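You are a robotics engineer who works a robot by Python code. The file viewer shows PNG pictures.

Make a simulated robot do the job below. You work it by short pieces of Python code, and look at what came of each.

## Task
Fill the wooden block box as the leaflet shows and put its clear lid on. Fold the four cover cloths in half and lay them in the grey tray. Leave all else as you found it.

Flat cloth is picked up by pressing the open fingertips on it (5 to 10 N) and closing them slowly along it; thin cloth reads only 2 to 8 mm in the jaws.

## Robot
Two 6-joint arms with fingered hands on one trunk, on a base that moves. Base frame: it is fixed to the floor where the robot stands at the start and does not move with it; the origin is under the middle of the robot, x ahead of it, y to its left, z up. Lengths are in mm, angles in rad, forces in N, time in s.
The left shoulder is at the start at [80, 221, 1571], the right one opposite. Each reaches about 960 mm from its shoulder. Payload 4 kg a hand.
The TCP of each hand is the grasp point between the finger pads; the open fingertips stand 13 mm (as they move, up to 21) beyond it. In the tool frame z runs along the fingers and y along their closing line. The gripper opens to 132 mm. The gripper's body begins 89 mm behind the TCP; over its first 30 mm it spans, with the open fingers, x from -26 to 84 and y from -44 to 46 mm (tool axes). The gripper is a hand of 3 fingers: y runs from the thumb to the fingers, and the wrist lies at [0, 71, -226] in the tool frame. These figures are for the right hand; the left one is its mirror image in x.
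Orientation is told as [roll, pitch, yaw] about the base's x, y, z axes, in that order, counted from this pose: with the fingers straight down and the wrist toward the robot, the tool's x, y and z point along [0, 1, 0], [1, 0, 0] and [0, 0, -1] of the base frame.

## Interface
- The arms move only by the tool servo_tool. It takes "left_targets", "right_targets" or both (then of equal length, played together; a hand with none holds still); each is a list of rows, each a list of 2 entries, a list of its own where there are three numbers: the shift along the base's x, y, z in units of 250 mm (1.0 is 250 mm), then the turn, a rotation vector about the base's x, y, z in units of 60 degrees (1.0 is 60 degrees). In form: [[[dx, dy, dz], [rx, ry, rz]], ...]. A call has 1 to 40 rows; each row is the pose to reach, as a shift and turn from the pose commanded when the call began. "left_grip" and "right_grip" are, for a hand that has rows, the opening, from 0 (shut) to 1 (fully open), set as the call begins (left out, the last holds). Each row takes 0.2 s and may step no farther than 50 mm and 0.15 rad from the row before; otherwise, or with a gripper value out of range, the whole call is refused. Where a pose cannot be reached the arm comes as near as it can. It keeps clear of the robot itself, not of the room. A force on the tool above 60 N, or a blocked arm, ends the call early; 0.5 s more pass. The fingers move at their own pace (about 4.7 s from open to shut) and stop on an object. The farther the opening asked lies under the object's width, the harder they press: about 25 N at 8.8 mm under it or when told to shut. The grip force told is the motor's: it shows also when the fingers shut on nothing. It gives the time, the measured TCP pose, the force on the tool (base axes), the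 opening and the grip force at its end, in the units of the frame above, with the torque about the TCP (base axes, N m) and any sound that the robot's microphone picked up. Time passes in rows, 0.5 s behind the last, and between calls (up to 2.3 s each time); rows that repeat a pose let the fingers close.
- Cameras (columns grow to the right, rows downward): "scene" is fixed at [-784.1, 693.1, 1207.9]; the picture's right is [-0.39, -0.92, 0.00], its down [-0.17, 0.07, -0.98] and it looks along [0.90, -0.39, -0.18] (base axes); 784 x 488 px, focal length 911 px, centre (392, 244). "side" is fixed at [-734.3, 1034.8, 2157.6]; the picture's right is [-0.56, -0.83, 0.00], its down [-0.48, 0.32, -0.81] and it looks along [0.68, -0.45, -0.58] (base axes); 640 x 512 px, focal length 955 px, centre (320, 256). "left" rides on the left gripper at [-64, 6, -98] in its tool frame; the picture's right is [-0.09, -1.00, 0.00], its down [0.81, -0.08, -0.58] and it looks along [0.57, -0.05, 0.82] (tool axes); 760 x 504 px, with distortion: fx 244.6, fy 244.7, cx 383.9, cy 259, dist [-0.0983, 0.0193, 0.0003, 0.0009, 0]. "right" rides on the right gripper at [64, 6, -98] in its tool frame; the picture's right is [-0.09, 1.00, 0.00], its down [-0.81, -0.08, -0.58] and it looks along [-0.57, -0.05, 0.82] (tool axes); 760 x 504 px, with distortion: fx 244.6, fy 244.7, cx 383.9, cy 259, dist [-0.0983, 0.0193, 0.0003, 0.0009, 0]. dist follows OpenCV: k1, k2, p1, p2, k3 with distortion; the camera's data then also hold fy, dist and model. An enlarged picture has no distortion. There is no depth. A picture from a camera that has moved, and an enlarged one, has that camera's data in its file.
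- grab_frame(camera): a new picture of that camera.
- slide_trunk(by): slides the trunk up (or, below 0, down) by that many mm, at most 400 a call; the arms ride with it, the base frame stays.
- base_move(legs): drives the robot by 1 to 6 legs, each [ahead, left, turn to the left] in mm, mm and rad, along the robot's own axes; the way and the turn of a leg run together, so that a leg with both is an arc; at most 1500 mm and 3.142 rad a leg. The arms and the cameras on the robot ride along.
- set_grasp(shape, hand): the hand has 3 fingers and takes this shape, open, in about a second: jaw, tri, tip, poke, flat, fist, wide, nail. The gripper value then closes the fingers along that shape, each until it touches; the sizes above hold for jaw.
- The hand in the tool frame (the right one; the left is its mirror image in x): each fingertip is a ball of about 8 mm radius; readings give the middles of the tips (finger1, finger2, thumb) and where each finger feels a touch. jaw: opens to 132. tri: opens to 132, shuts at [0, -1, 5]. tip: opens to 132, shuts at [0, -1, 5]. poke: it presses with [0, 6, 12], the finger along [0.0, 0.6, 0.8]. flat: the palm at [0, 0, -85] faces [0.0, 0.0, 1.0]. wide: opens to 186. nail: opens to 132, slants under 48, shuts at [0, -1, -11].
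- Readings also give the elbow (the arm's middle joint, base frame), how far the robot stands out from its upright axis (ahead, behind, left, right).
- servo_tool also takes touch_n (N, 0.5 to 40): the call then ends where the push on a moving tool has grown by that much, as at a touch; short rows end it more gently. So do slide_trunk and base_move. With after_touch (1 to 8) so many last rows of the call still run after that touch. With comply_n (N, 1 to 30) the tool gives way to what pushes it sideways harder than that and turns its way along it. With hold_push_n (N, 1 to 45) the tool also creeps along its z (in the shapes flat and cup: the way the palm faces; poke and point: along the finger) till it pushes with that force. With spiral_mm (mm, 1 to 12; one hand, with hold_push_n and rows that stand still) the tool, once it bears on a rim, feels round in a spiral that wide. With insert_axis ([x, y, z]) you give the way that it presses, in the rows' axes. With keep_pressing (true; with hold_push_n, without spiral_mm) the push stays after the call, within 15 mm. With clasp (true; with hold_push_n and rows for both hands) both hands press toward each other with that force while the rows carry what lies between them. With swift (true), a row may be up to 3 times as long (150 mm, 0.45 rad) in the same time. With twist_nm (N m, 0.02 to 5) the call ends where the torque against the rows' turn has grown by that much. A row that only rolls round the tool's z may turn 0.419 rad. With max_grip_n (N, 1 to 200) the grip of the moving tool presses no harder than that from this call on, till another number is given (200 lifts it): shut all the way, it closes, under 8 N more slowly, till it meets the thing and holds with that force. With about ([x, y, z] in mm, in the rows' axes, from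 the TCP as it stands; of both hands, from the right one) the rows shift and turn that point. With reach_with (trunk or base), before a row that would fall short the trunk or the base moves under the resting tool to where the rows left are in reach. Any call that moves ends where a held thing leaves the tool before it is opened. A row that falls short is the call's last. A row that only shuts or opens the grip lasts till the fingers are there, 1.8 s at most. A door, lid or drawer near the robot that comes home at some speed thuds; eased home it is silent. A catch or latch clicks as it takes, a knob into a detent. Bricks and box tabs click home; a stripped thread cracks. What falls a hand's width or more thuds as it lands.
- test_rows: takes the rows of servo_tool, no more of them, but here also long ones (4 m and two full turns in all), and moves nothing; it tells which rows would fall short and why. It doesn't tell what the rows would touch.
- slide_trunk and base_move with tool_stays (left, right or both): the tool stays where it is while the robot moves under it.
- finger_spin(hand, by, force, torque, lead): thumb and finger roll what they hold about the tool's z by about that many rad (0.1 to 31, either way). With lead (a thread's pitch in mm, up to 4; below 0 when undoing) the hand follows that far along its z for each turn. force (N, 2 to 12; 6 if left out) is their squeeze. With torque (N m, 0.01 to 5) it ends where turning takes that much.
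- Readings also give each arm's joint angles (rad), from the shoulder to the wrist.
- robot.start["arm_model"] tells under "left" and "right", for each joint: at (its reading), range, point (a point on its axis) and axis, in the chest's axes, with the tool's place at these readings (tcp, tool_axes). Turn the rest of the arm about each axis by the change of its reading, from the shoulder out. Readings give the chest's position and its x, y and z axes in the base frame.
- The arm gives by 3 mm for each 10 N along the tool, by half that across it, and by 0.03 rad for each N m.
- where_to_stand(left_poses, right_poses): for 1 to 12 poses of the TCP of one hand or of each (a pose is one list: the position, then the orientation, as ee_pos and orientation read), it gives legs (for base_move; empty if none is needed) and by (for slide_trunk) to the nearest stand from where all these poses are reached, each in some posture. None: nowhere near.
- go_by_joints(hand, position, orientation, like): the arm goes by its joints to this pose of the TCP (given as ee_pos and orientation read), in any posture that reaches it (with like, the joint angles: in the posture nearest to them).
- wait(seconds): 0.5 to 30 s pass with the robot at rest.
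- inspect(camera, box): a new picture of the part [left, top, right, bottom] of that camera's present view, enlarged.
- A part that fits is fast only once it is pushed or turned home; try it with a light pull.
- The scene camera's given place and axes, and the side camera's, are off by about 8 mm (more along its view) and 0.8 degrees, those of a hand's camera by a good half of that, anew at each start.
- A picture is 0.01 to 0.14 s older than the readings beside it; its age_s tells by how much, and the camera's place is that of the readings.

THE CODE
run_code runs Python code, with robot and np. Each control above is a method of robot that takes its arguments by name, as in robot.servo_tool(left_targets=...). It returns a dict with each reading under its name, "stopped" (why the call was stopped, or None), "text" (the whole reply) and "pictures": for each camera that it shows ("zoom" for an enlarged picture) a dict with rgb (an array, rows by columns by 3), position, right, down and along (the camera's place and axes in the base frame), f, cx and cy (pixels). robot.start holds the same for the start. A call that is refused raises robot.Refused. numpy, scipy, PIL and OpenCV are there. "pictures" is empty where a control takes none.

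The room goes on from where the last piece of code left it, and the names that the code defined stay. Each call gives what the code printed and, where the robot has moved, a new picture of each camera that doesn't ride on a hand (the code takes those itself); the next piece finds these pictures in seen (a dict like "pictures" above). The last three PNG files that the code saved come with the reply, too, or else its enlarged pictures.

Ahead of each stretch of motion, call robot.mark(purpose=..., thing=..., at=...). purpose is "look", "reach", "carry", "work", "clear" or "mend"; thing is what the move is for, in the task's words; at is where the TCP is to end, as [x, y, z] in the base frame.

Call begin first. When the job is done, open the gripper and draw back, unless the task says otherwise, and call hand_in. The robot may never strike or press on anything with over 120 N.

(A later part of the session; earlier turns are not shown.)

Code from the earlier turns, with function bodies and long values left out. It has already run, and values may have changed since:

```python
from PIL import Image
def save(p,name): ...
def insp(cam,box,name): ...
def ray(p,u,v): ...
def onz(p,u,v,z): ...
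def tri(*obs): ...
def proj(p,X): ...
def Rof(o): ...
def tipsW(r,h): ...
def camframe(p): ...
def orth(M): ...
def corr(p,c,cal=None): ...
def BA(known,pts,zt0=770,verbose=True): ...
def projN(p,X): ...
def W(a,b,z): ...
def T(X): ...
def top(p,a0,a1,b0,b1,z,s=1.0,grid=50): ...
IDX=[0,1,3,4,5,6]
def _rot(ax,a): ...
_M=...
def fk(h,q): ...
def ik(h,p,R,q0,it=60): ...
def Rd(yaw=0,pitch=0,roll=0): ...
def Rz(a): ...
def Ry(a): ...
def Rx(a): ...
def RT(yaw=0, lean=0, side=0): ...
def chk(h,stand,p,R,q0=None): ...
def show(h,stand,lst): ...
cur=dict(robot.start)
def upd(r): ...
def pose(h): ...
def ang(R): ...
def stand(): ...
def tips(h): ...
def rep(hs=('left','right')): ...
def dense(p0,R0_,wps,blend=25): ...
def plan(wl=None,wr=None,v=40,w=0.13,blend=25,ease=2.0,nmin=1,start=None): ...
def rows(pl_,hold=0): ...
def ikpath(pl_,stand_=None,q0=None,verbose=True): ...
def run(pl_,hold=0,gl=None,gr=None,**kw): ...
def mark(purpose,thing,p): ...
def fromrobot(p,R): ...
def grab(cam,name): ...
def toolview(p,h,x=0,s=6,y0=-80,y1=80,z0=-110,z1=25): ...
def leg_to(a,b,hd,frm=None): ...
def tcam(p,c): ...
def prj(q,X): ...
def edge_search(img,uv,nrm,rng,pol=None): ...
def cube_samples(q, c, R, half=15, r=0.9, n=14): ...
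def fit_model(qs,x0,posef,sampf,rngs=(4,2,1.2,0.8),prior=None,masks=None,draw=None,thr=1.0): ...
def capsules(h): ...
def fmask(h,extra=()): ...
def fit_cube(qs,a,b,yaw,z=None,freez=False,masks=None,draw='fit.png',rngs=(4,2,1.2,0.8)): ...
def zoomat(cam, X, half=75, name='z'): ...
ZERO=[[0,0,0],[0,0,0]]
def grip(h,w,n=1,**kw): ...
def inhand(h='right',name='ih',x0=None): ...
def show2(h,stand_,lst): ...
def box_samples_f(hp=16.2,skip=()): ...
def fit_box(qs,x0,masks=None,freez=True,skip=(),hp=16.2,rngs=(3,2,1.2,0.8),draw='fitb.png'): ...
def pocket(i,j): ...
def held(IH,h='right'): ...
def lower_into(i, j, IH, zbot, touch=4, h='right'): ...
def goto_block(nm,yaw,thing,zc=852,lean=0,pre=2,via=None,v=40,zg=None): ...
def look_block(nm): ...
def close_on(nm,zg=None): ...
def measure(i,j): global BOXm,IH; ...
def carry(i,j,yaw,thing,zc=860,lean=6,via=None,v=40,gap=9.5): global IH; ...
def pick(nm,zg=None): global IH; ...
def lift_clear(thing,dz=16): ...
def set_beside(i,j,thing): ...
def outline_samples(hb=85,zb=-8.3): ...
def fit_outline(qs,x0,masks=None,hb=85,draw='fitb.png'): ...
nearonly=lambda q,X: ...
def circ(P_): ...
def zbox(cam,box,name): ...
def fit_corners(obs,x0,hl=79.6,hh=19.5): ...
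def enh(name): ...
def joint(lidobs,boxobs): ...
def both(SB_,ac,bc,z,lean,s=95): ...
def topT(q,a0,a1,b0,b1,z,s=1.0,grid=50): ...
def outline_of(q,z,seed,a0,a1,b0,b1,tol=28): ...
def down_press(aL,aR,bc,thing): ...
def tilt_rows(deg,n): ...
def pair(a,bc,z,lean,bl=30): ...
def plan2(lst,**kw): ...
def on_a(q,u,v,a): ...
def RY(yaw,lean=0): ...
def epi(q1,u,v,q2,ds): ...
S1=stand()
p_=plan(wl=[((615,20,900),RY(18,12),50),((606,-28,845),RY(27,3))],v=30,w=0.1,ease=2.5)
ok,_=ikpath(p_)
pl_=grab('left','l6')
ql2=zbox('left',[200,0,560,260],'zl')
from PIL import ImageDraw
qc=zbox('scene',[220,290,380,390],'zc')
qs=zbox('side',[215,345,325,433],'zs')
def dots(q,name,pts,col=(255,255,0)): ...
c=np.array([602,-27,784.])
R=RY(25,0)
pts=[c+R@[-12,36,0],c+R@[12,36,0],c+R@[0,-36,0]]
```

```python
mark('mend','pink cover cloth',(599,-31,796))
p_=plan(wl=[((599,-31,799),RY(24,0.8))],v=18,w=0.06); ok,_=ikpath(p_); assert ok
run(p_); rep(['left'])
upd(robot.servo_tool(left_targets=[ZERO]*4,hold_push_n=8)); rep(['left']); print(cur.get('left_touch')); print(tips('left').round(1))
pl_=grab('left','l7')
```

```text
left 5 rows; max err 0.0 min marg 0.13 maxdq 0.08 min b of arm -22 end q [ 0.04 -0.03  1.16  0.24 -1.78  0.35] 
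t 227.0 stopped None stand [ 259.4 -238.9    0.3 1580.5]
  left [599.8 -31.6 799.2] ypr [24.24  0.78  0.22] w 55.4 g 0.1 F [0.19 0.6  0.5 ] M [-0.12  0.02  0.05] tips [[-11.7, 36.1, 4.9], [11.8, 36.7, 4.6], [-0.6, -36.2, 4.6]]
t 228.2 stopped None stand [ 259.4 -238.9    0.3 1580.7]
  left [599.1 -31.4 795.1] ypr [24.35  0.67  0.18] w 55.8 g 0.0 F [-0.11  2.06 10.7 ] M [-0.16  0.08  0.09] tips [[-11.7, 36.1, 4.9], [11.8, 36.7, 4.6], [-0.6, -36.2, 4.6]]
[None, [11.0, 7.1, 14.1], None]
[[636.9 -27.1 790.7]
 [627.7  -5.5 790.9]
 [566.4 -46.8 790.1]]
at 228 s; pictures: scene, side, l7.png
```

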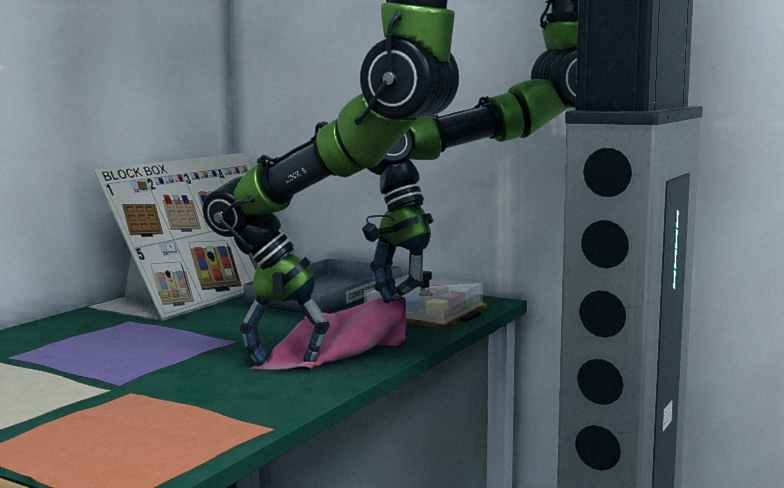

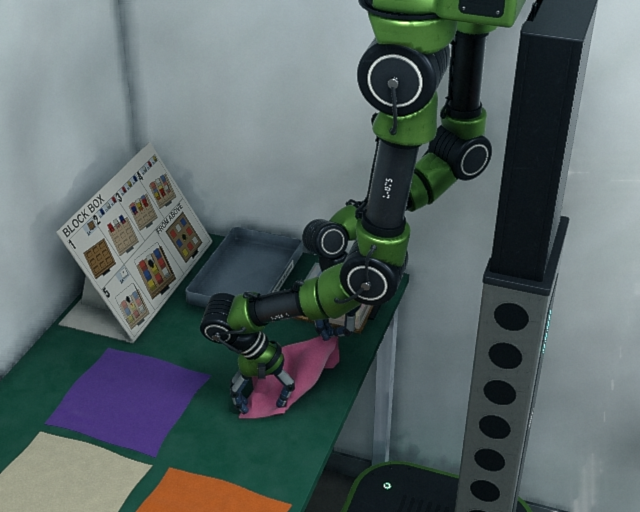

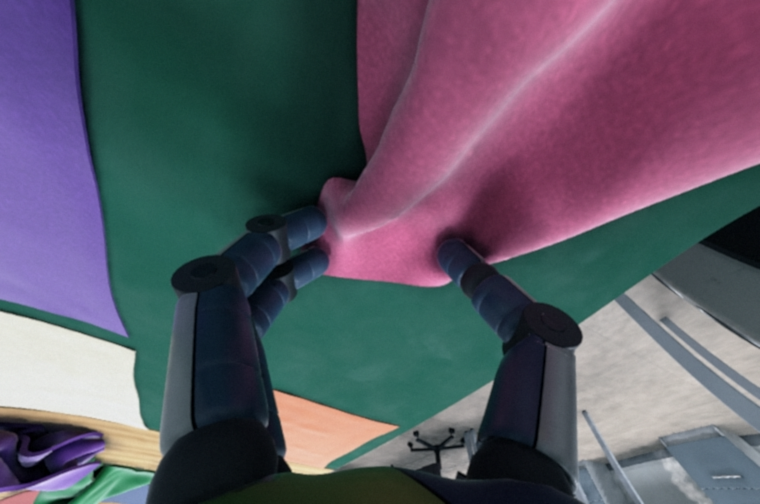

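```python
upd(robot.servo_tool(left_targets=[ZERO]*10,left_grip=0.0,hold_push_n=8,max_grip_n=25)); rep(); print(tips('left').round(1))
pl_=grab('left','l8')
qc=zbox('scene',[220,280,420,405],'zc'); enh('zc')
qs=zbox('side',[215,330,345,434],'zs'); enh('zs')
```

```text
t 234.6 stopped None stand [ 259.4 -238.9    0.3 1580.5]
  left [599.9 -31.3 793.1] ypr [24.35  0.99  0.45] w 9.4 g 25.0 F [-1.92  1.27  8.1 ] M [ 0.   -0.15  0.04] tips [[-11.7, 18.1, 3.6], [11.8, 19.3, 3.2], [0.0, 5.6, -0.9]]
  right [ 519.1 -214.8  860.1] ypr [-12.27  14.13  -2.47] w 0.6 g 25.0 F [ 1.27  2.42 -0.7 ] M [-0.26  0.12 -0.02] tips [[12.8, -0.9, 3.6], [-11.7, 4.3, 3.6], [-0.1, -2.0, -0.7]]
[[621.3 -34.5 789.8]
 [612.6 -12.6 790.3]
 [605.  -29.  794.1]]
at 235 s; pictures: scene, side, l8.png, zc.png, zs.png
```

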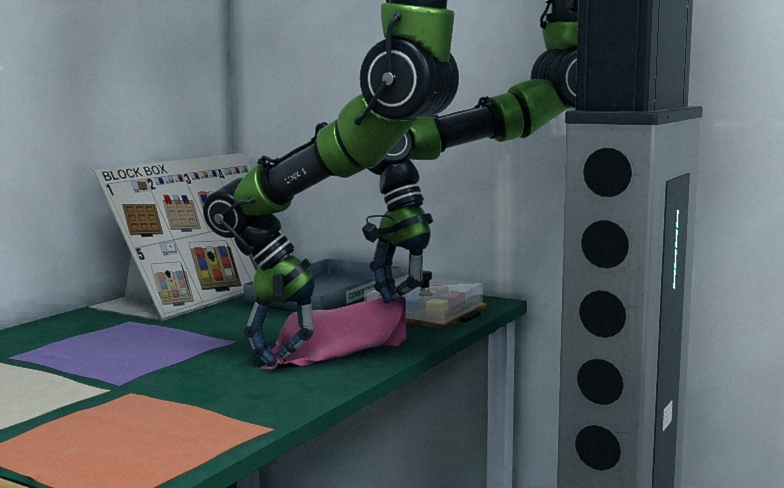

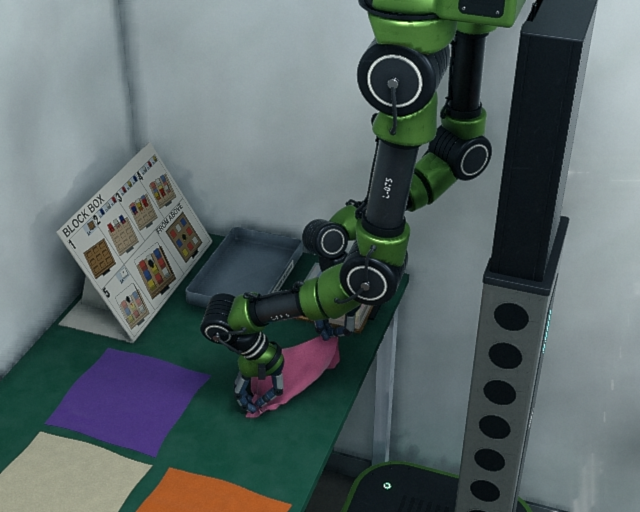

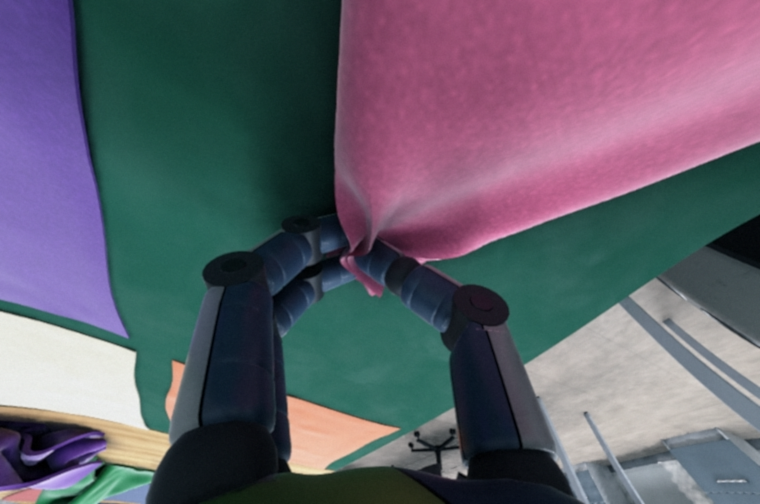

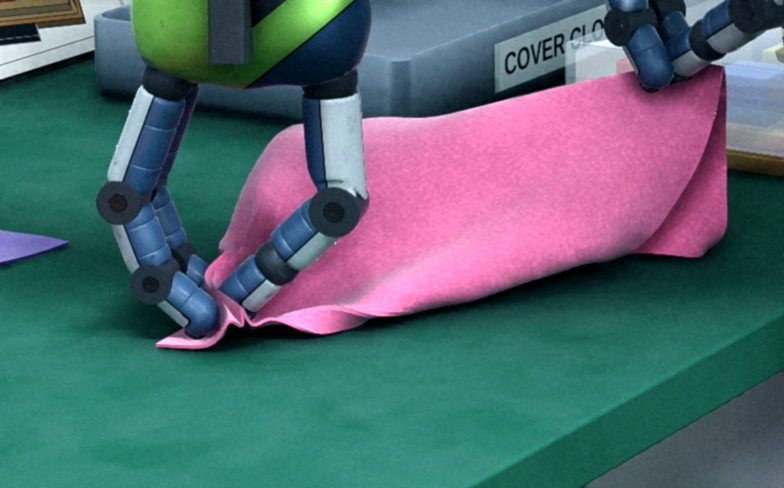

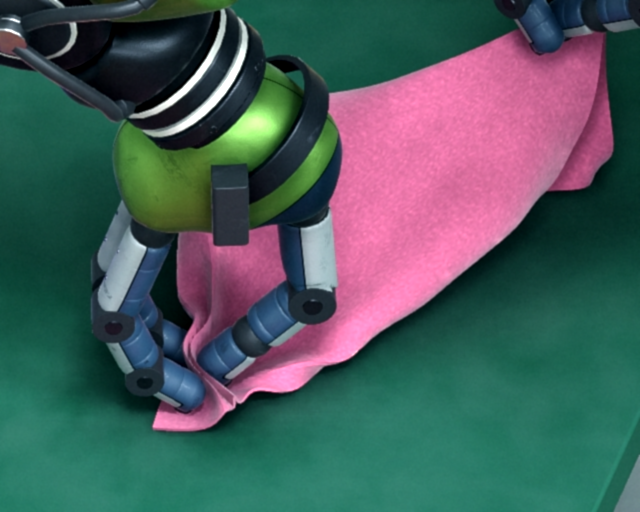

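```python
wl=[((602,-32,850),RY(22,8),25),((628,15,935),RY(14,24),40),((640,72,988),RY(10,35))]
wr=[((546,-214,887),RY(-10,17),25),((638,-184,945),RY(-3,27),40),((728,-106,988),RY(0,35))]
p_=plan(wl=wl,wr=wr,v=24,w=0.1,ease=3); ok,Q=ikpath(p_); assert ok
print(np.round([np.linalg.norm(a[0]-b[0]) for a,b in zip(p_['left'],p_['right'])]))
mark('mend','pink cover cloth',(728,-106,988))
run(p_); rep()
qc=zbox('scene',[130,200,450,399],'zc'); enh('zc')
qs=zbox('side',[160,270,360,430],'zs'); enh('zs')
```

```text
left 16 rows; max err 0.0 min marg 0.15 maxdq 0.12 min b of arm -50 end q [ 0.32 -0.37  2.04 -0.01 -1.76 -0.15] 
right 16 rows; max err 0.0 min marg 0.27 maxdq 0.05 min b of arm -476 end q [-0.84  0.25  1.39  0.07 -1.7   0.85] 
[210. 206. 200. 195. 193. 193. 194. 196. 198. 197. 195. 195. 196. 197. 198. 199.]
t 238.5 stopped None stand [ 259.3 -239.     0.3 1580.5]
  left [639.4  72.3 986.1] ypr [11.87 34.13  6.82] w 9.1 g 24.9 F [-0.53 -2.09 -0.2 ] M [ 0.19 -0.1   0.13] tips [[-11.7, 18.1, 3.6], [11.8, 19.3, 3.2], [0.0, 5.6, -0.9]]
  right [ 728.4 -105.6  988. ] ypr [ 0.09 34.72 -0.09] w 0.6 g 25.6 F [ 1.01  2.23 -0.8 ] M [-0.33  0.12 -0.15] tips [[12.8, -0.9, 3.6], [-11.7, 4.3, 3.6], [-0.1, -2.0, -0.7]]
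at 239 s; pictures: scene, side, zc.png, zs.png
```

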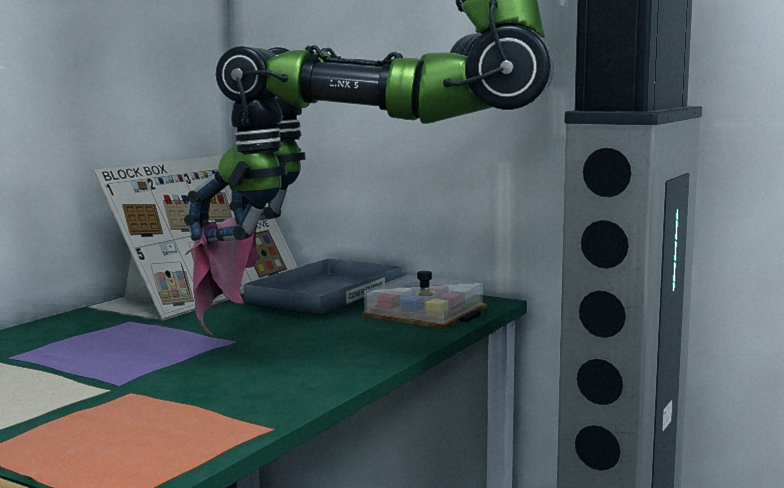

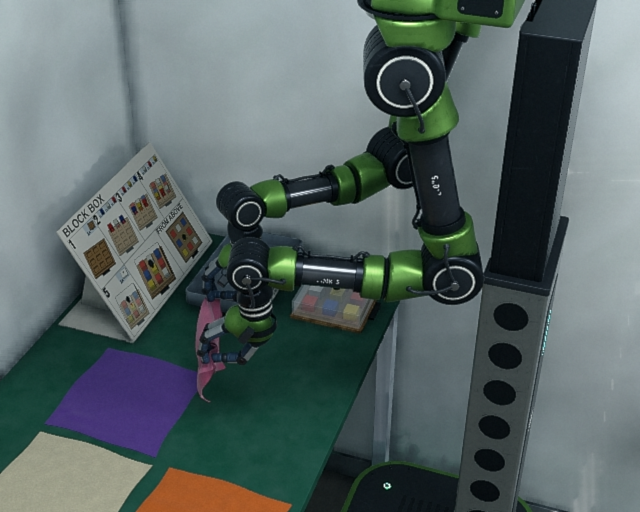

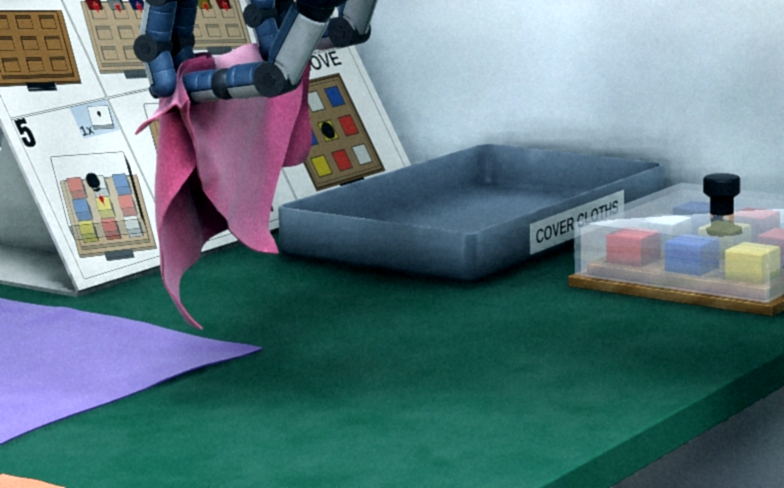

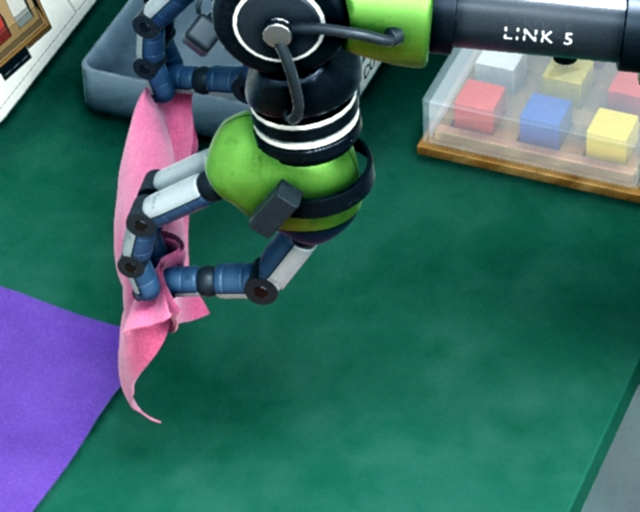

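```python
print(tri((qc,201,328),(qs,160,421)),tri((qc,278,252),(qs,208,316)))
wl=[((600,45,955),RY(14,33),30),((520,-10,875),RY(22,22),40),((480,-40,806),RY(30,14))]
wr=[((690,-134,955),RY(0,31),30),((612,-189,882),RY(0,19),40),((576,-219,822),RY(0,10))]
p_=plan(wl=wl,wr=wr,v=22,w=0.1,ease=3); ok,Q=ikpath(p_); assert ok
print(np.round([np.linalg.norm(a[0]-b[0]) for a,b in zip(p_['left'],p_['right'])]))
mark('mend','pink cover cloth',(576,-219,822))
run(p_); rep()
qc=zbox('scene',[180,250,450,418],'zc'); enh('zc')
qs=zbox('side',[200,310,380,454],'zs'); enh('zs')
pr=grab('right','r6')
```

```text
(array([680.76,  36.97, 836.31]), [0.2, 0.2]) (array([675.44, -29.12, 869.55]), [0.9, 0.9])
left 16 rows; max err 0.0 min marg 0.26 maxdq 0.06 min b of arm -51 end q [-0.1  -0.47  1.57  0.26 -1.49  0.55] 
right 16 rows; max err 0.0 min marg 0.30 maxdq 0.05 min b of arm -428 end q [-0.73  0.03  1.2   0.35 -1.63  0.69] 
[199. 199. 200. 200. 200. 201. 201. 201. 201. 201. 202. 202. 203. 203. 204. 204.]
t 242.6 stopped None stand [ 259.4 -238.9    0.3 1580.5]
  left [480.1 -40.1 806. ] ypr [30.71 12.24  7.05] w 9.1 g 24.8 F [ 0.11 -0.7   0.6 ] M [-0.03 -0.02  0.01] tips [[-11.7, 18.1, 3.6], [11.8, 19.3, 3.2], [0.0, 5.6, -0.9]]
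  right [ 575.8 -219.6  822.4] ypr [-0.12 10.2  -0.02] w 0.6 g 25.1 F [-0.02  1.5   0.1 ] M [-0.16  0.05  0.01] tips [[12.8, -0.9, 3.6], [-11.7, 4.3, 3.6], [-0.1, -2.0, -0.7]]
at 243 s; pictures: scene, side, zc.png, zs.png, r6.png
```

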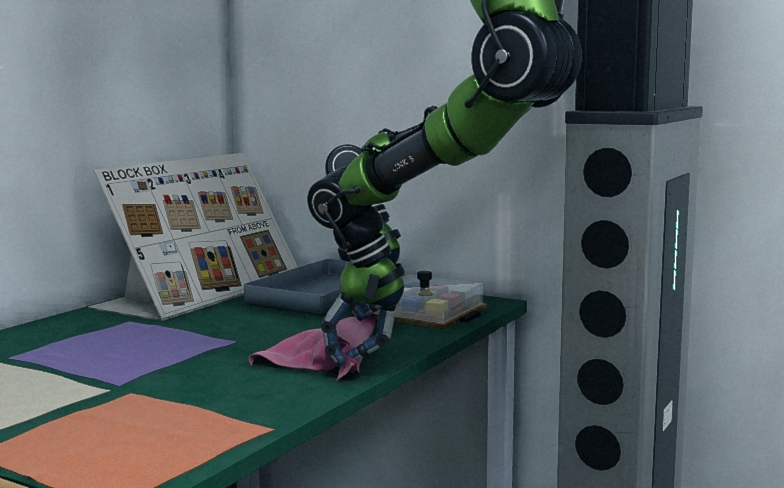

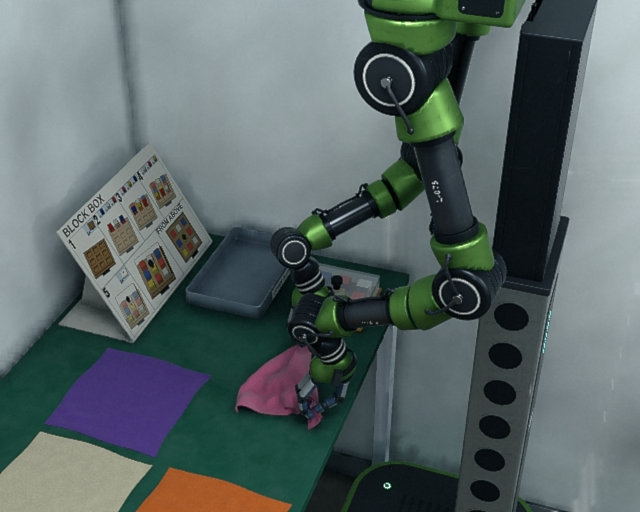

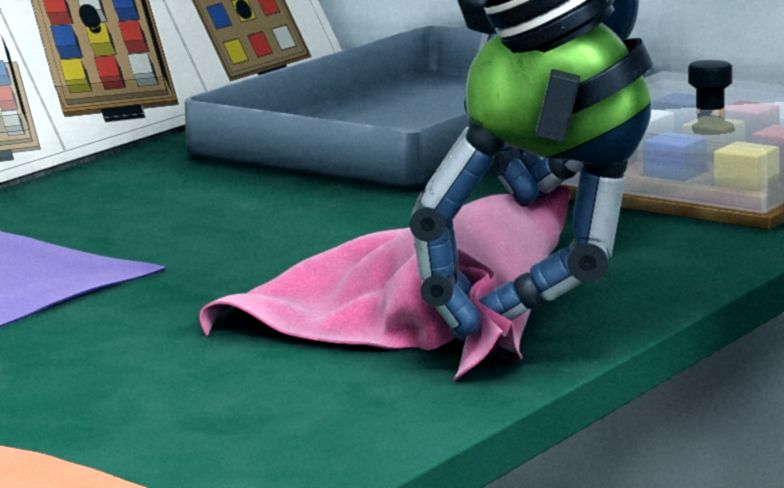

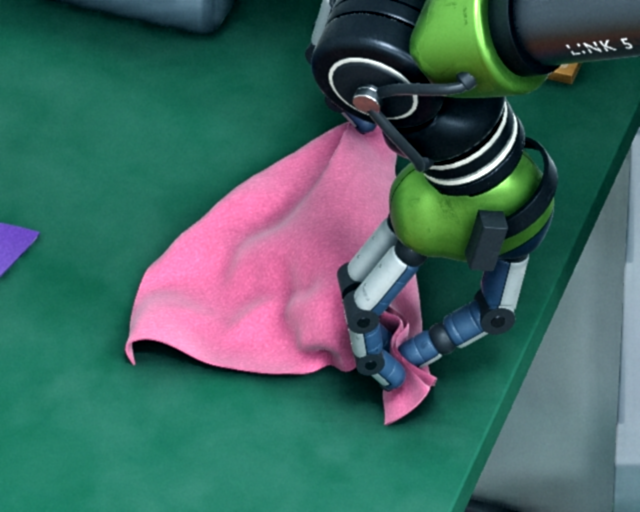

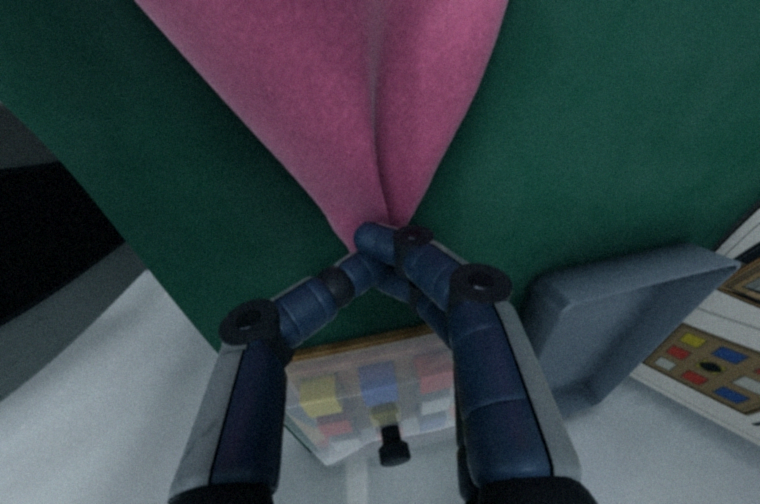

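```python
print('B',tri((qc,207,335),(qs,134,364)),'A',tri((qc,455,380),(qs,386,425)))
qc=zbox('scene',[240,305,380,392],'zc'); enh('zc')
qs=zbox('side',[228,350,338,438],'zs'); enh('zs')
pl_=grab('left','l9')
```

```text
B (array([641.45,  -3.09, 782.57]), [0.0, 0.0]) A (array([488.47,  -7.01, 782.79]), [0.4, 0.4])
at 243 s; pictures: zc.png, zs.png, l9.png
```

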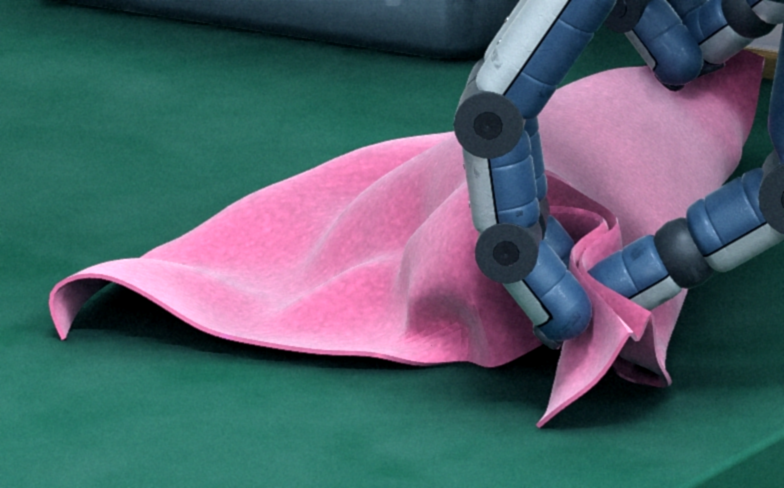

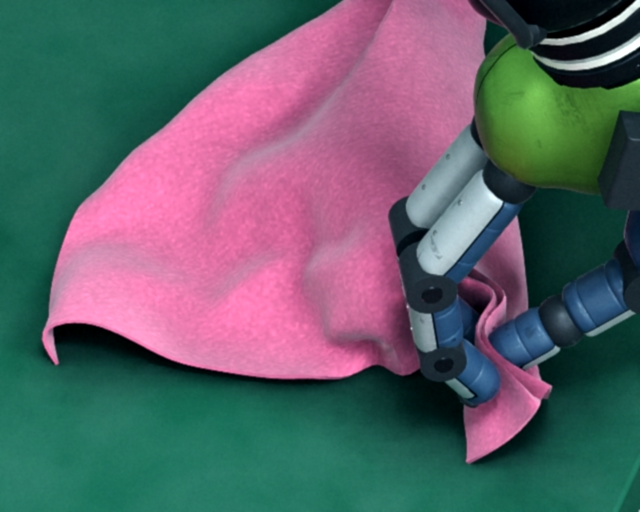

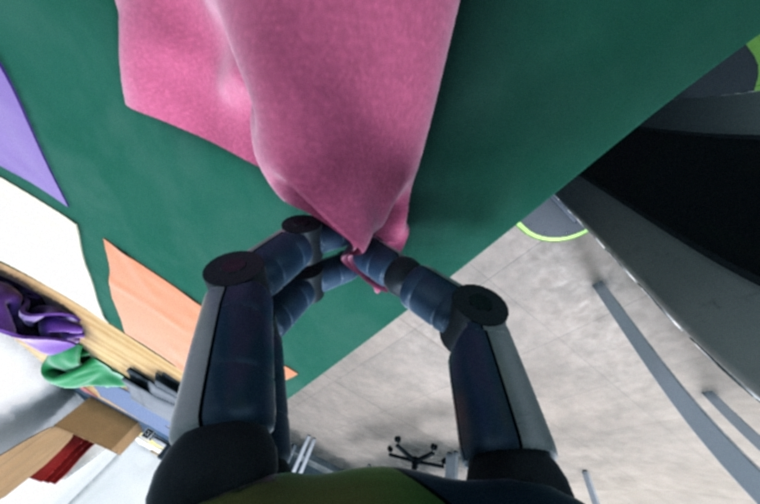

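```python
wl=[((418,-56,806),RY(36,14))]; wr=[((515,-237,822),RY(0,10))]
p_=plan(wl=wl,wr=wr,v=14,w=0.1,ease=2); ok,Q=ikpath(p_)
print(robot.test_rows(**rows(p_))['text'])
S1=stand()
for p,R in [((526,-50,797),RY(5,0.8)),((526,-50,840),RY(5,8)),((480,-45,850),RY(20,15))]:
    q,e,m,ps=chk('left',S1,p,R,Q['left']); print(p,ang(R).round(),'e %.0f m %.2f'%(e,m),q[IDX].round(2),ps.round()[3])
print(_M['left']['rg'])
```

```text
left 7 rows; max err 0.0 min marg 0.53 maxdq 0.06 min b of arm -66 end q [-0.33 -0.6   1.63  0.38 -1.33  0.81] 
right 7 rows; max err 0.0 min marg 0.38 maxdq 0.03 min b of arm -466 end q [-0.82 -0.13  1.36  0.38 -1.61  0.77] 
every row is in reach
left fingertips at the last pose, as now bent (base frame): [[388.0, 214.0, 807.0], [365.0, 222.0, 807.0], [372.0, 206.0, 808.0]]
right fingertips at the last pose, as now bent (base frame): [[549.0, 121.0, 818.0], [568.0, 105.0, 819.0], [555.0, 111.0, 821.0]]
(526, -50, 797) [5. 1. 0.] e 0 m 0.21 [-0.11 -0.2   1.32  0.12 -1.8   0.18] [ 385.  -22. 1124.]
(526, -50, 840) [5. 8. 1.] e 0 m 0.20 [-0.13 -0.33  1.59  0.12 -1.81  0.21] [ 345.  -18. 1144.]
(480, -45, 850) [21. 14.  5.] e 0 m 0.40 [-0.16 -0.53  1.75  0.21 -1.61  0.48] [ 273.   -7. 1165.]
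[[-1.87  1.87]
 [-1.15  2.16]
 [ 0.    0.  ]
 [ 0.03  2.57]
 [-2.86  2.86]
 [-2.01  2.01]
 [-3.    3.  ]]
at 243 s; pictures: scene, side
```

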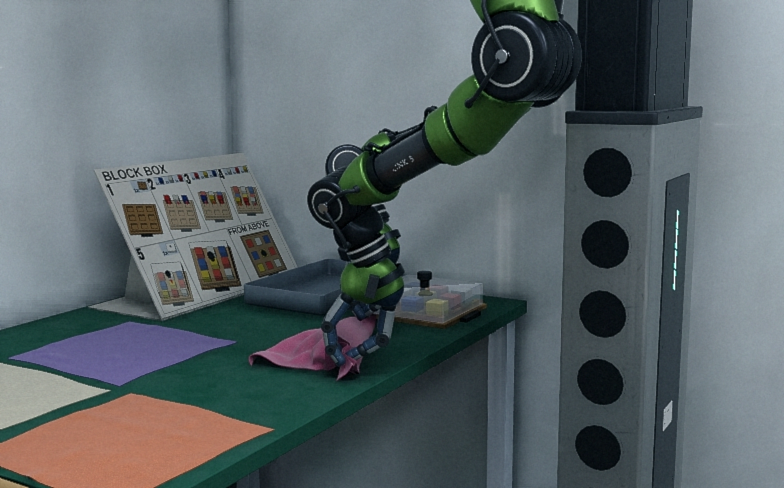

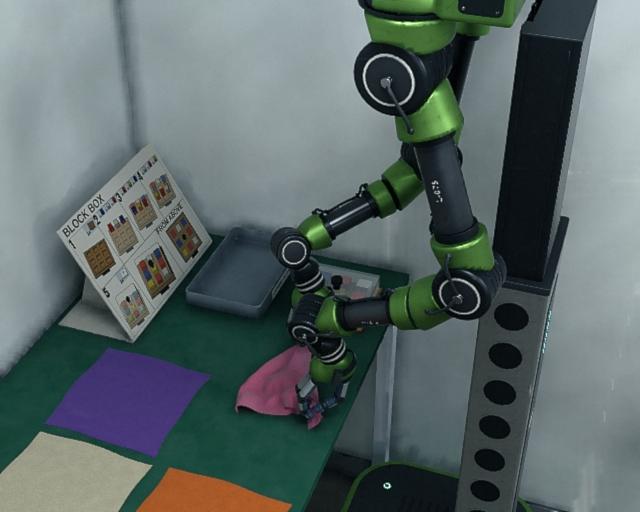

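```python
mark('mend','pink cover cloth',(418,-56,806))
run(p_); rep()
qc=zbox('scene',[240,295,420,407],'zc'); enh('zc')
qs=zbox('side',[240,345,380,457],'zs'); enh('zs')
```

```text
t 244.4 stopped None stand [ 259.4 -238.9    0.3 1580.5]
  left [417.8 -56.3 806.1] ypr [36.62 11.42  8.51] w 9.1 g 25.0 F [ 0.37 -1.01  0.3 ] M [ 0.04 -0.02  0.02] tips [[-11.7, 18.1, 3.6], [11.8, 19.3, 3.2], [0.0, 5.6, -0.9]]
  right [ 514.9 -236.9  821.8] ypr [-0.11  9.8  -0.3 ] w 0.6 g 25.2 F [0.83 1.99 0.  ] M [-0.21  0.19  0.  ] tips [[12.8, -0.9, 3.6], [-11.7, 4.3, 3.6], [-0.1, -2.0, -0.7]]
at 244 s; pictures: scene, side, zc.png, zs.png
```

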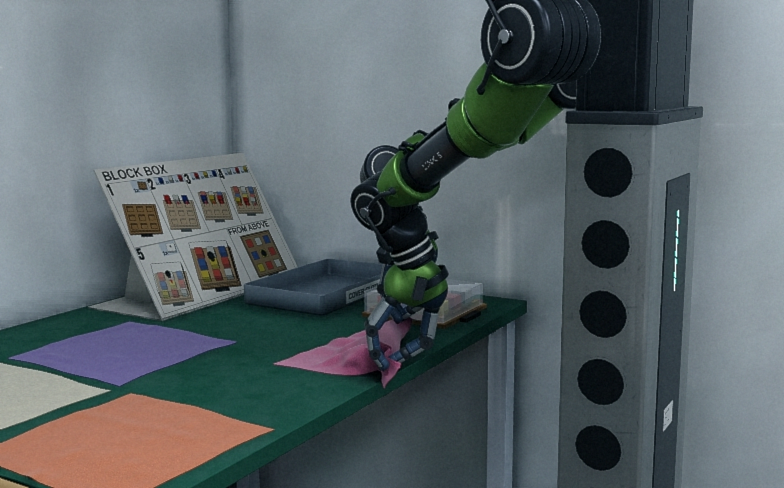

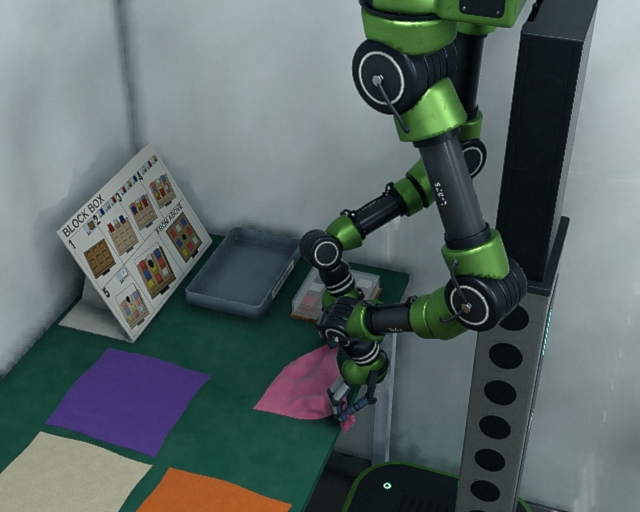

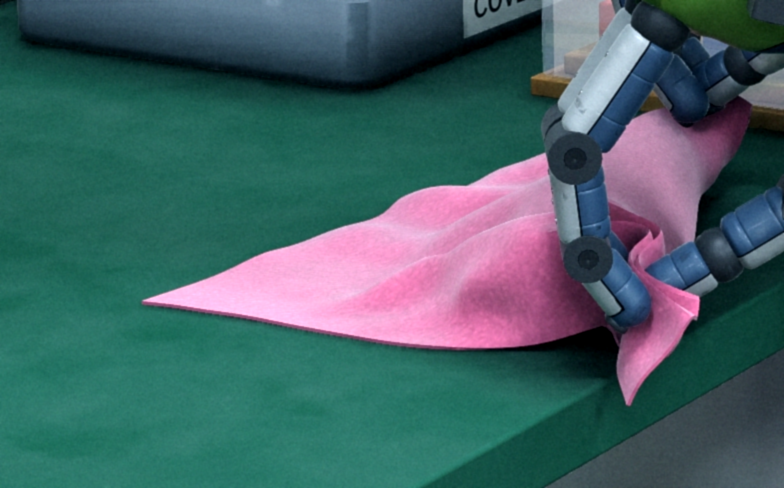

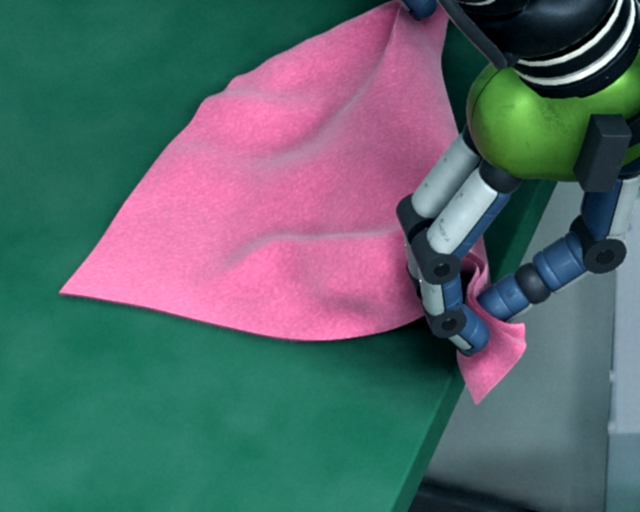

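```python
B=tri((qc,142,301),(qs,60,292))[0]; print(B)
for uv in [(150,308),(230,327),(290,339),(330,340),(380,333),(420,319)]: print(uv,onz(qs,*uv,784).round(), np.linalg.norm(onz(qs,*uv,784)-B).round())
mark('mend','pink cover cloth',(505,-52,850))
p0=pose('left')
p_=plan(wl=[((420,-56,840),RY(33,14),20),((460,-54,856),RY(18,12),20),((505,-52,850),RY(8,8))],v=20,w=0.1,ease=2); p_['left']=[p0]*5+p_['left']; ok,_=ikpath(p_); assert ok
run(p_,gl=66); rep()
qc=zbox('scene',[240,295,420,407],'zc'); enh('zc')
qs=zbox('side',[240,345,380,457],'zs'); enh('zs')
ql=zbox('left',[150,0,610,305],'zl'); enh('zl')
```

```text
[615.49 -22.09 783.42]
(150, 308) [573. -26. 784.] 42.0
(230, 327) [536. -27. 784.] 80.0
(290, 339) [508. -29. 784.] 108.0
(330, 340) [491. -35. 784.] 125.0
(380, 333) [472. -46. 784.] 146.0
(420, 319) [458. -60. 784.] 162.0
left 14 rows; max err 0.0 min marg 0.20 maxdq 0.10 min b of arm -67 end q [-0.15 -0.4   1.67  0.15 -1.81  0.28] 
t 248.5 stopped None stand [ 259.4 -238.9    0.3 1580.5]
  left [504.9 -51.6 850.3] ypr [8.44 7.54 1.11] w 65.9 g 0.1 F [-0.32 -0.26  0.1 ] M [ 0.01 -0.04  0.02] tips [[-12.2, 41.0, 5.3], [12.1, 41.2, 5.1], [-0.6, -41.5, 3.6]]
  right [ 514.9 -237.1  821.7] ypr [-0.11  9.8  -0.3 ] w 0.6 g 24.9 F [1.42 1.44 0.  ] M [-0.22  0.24 -0.01] tips [[12.8, -0.9, 3.6], [-11.7, 4.3, 3.6], [-0.1, -2.0, -0.7]]
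at 248 s; pictures: scene, side, zc.png, zs.png, zl.png
```

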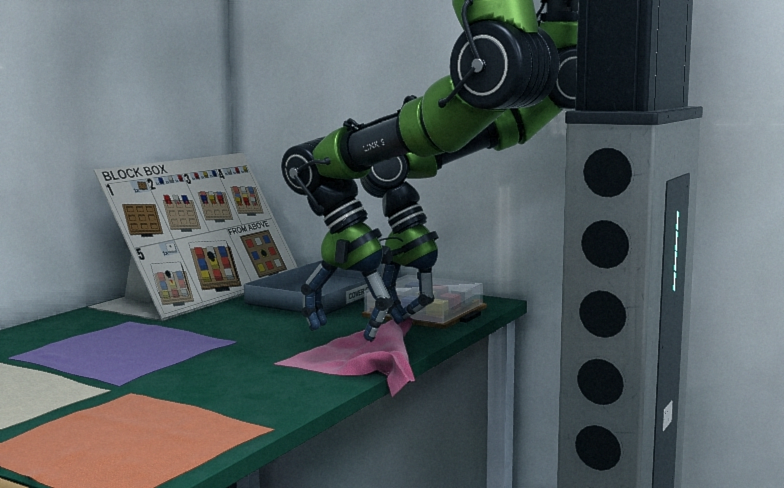

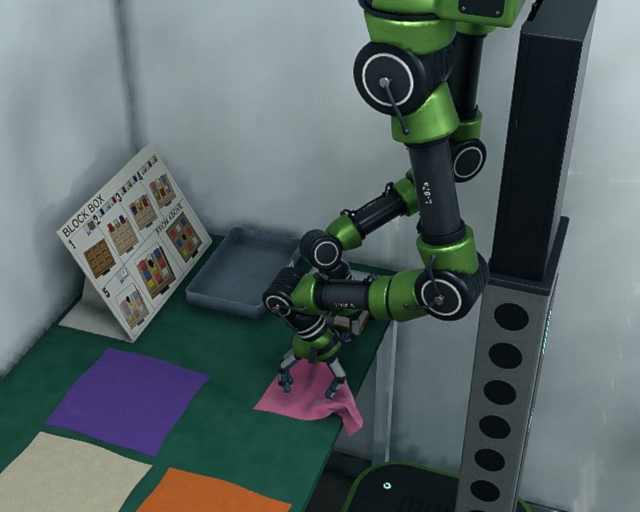

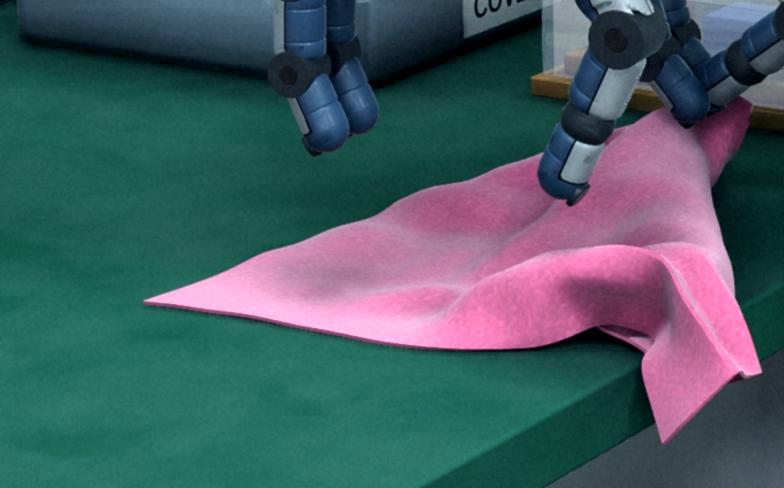

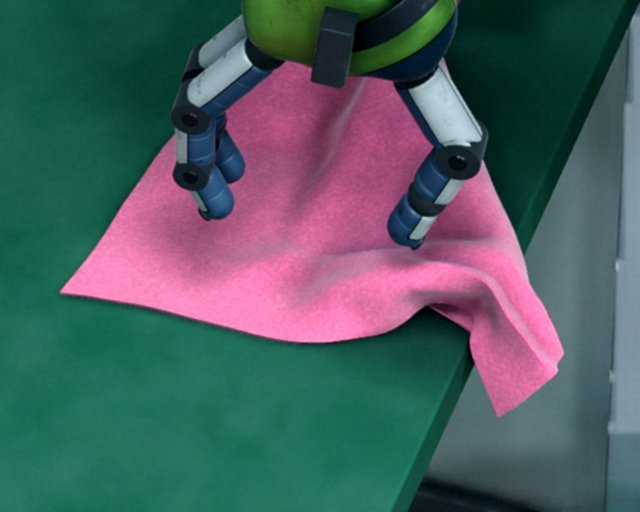

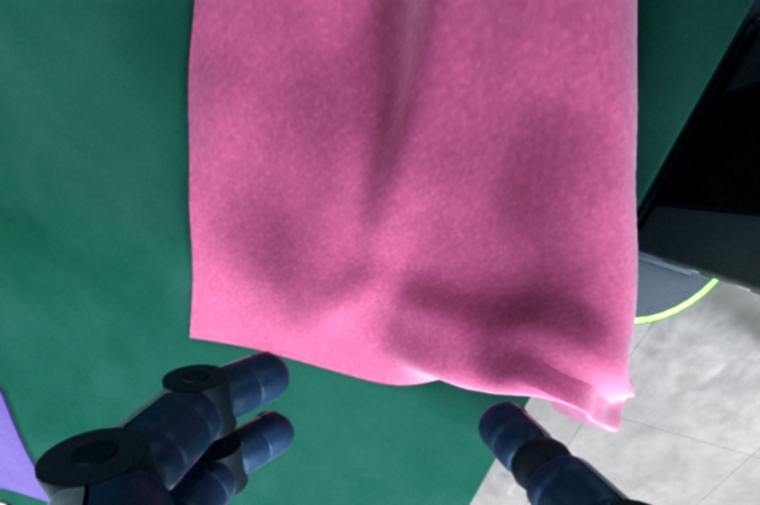

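```python
mark('mend','pink cover cloth',(508,-55,796))
p_=plan(wl=[((508,-55,799),RY(10,0.8))],wr=[((515,-244,822),RY(0,10))],v=16,w=0.06); ok,_=ikpath(p_); assert ok
run(p_); rep(['left'])
upd(robot.servo_tool(left_targets=[ZERO]*4,hold_push_n=8)); rep(); print(cur.get('left_touch')); print(tips('left').round(1))
qc=zbox('scene',[260,305,420,405],'zc'); enh('zc')
qs=zbox('side',[245,355,370,455],'zs'); enh('zs')
pl_=grab('left','l10')
```

```text
left 6 rows; max err 0.0 min marg 0.19 maxdq 0.08 min b of arm -51 end q [-0.11 -0.25  1.37  0.18 -1.78  0.26] 
right 6 rows; max err 0.0 min marg 0.39 maxdq 0.01 min b of arm -470 end q [-0.81 -0.14  1.37  0.37 -1.61  0.76] 
t 250.3 stopped None stand [ 259.4 -238.9    0.3 1580.5]
  left [508.9 -55.1 798.9] ypr [9.74 0.96 0.16] w 65.8 g 0.1 F [0.25 0.68 0.4 ] M [-0.12  0.04  0.02] tips [[-12.2, 41.0, 5.3], [12.1, 41.2, 5.1], [-0.6, -41.5, 3.6]]
t 251.4 stopped None stand [ 259.5 -239.     0.3 1580.6]
  left [508.9 -55.1 795.9] ypr [9.74 0.68 0.12] w 64.7 g 0.1 F [1.89 0.73 5.8 ] M [-0.21  0.23  0.06] tips [[-12.2, 41.0, 5.3], [12.1, 41.2, 5.1], [-0.4, -41.4, 4.1]]
  right [ 515.2 -243.8  821.8] ypr [-0.12 10.08 -0.02] w 0.6 g 25.1 F [ 0.4   1.07 -0.4 ] M [-0.16  0.07 -0.02] tips [[12.8, -0.9, 3.6], [-11.7, 4.3, 3.6], [-0.1, -2.0, -0.7]]
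[None, [11.0, 7.1, 14.1], None]
[[551.4 -60.2 791.1]
 [547.5 -36.2 791.3]
 [468.2 -62.5 791.3]]
at 252 s; pictures: scene, side, zc.png, zs.png, l10.png
```

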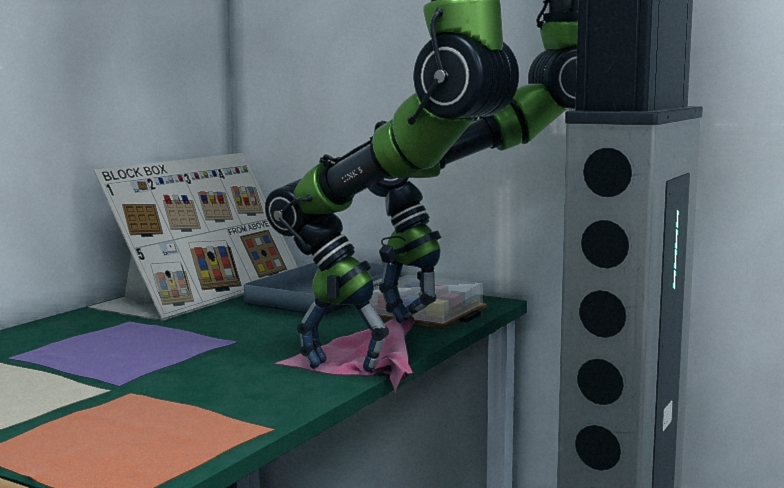

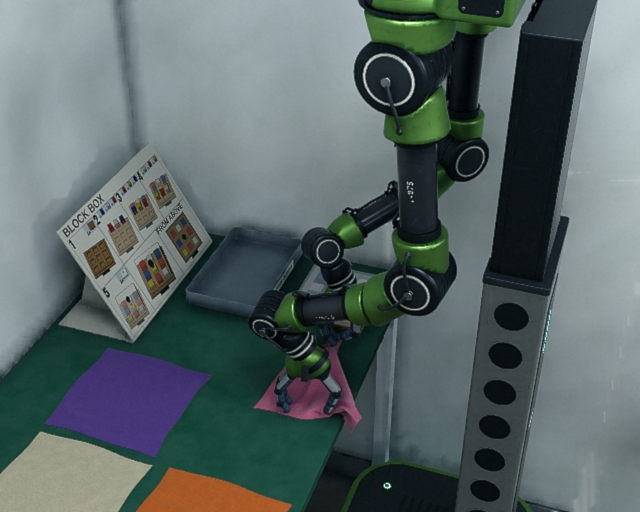

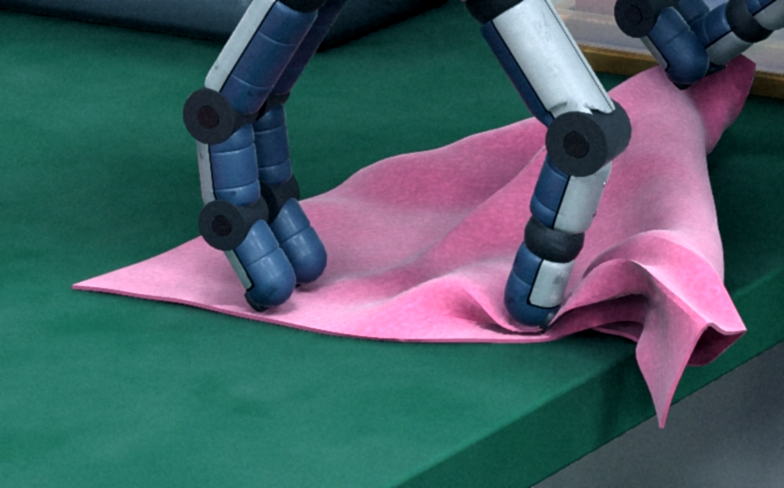

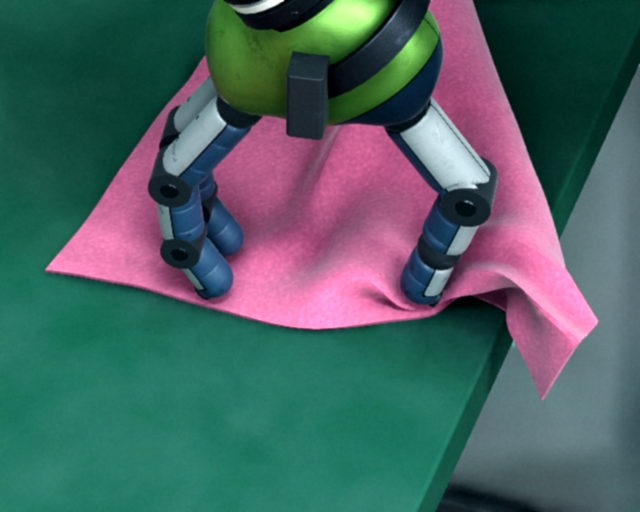

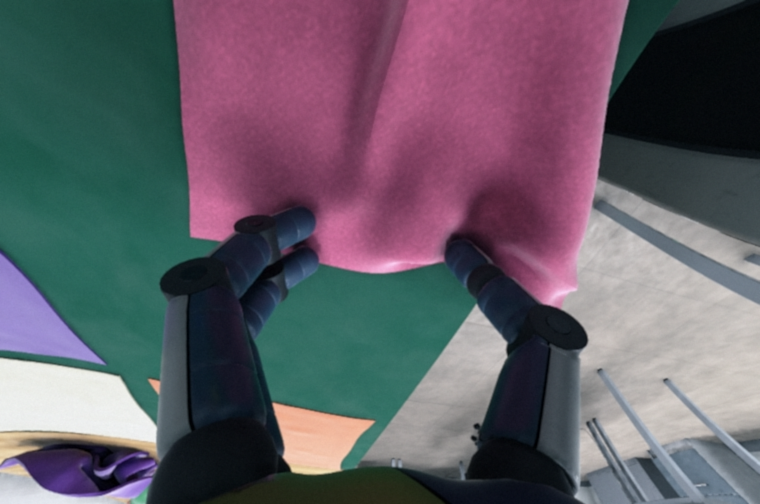

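```python
upd(robot.servo_tool(left_targets=tilt_rows(-0.4,12),left_grip=0.0,hold_push_n=8,max_grip_n=25)); rep(); print(tips('left').round(1))
qc=zbox('scene',[260,305,420,405],'zc'); enh('zc')
qs=zbox('side',[245,355,370,455],'zs'); enh('zs')
pl_=grab('left','l11')
```

```text
t 254.6 stopped None stand [ 259.3 -239.     0.3 1580.5]
  left [507.6 -55.3 795.4] ypr [9.74 0.17 0.03] w 41.8 g 0.0 F [-0.4   1.15  7.8 ] M [-0.2   0.25  0.03] tips [[-11.6, 6.7, 5.1], [11.8, 36.4, 4.7], [0.2, -37.0, 4.2]]
  right [ 514.9 -243.8  822. ] ypr [-0.12 10.2  -0.02] w 0.6 g 24.9 F [ 0.54  1.09 -0.2 ] M [-0.17  0.09  0.  ] tips [[12.8, -0.9, 3.6], [-11.7, 4.3, 3.6], [-0.1, -2.0, -0.7]]
[[516.2 -65.6 790.3]
 [541.5 -37.5 790.8]
 [471.1 -61.4 791.1]]
at 255 s; pictures: scene, side, zc.png, zs.png, l11.png
```

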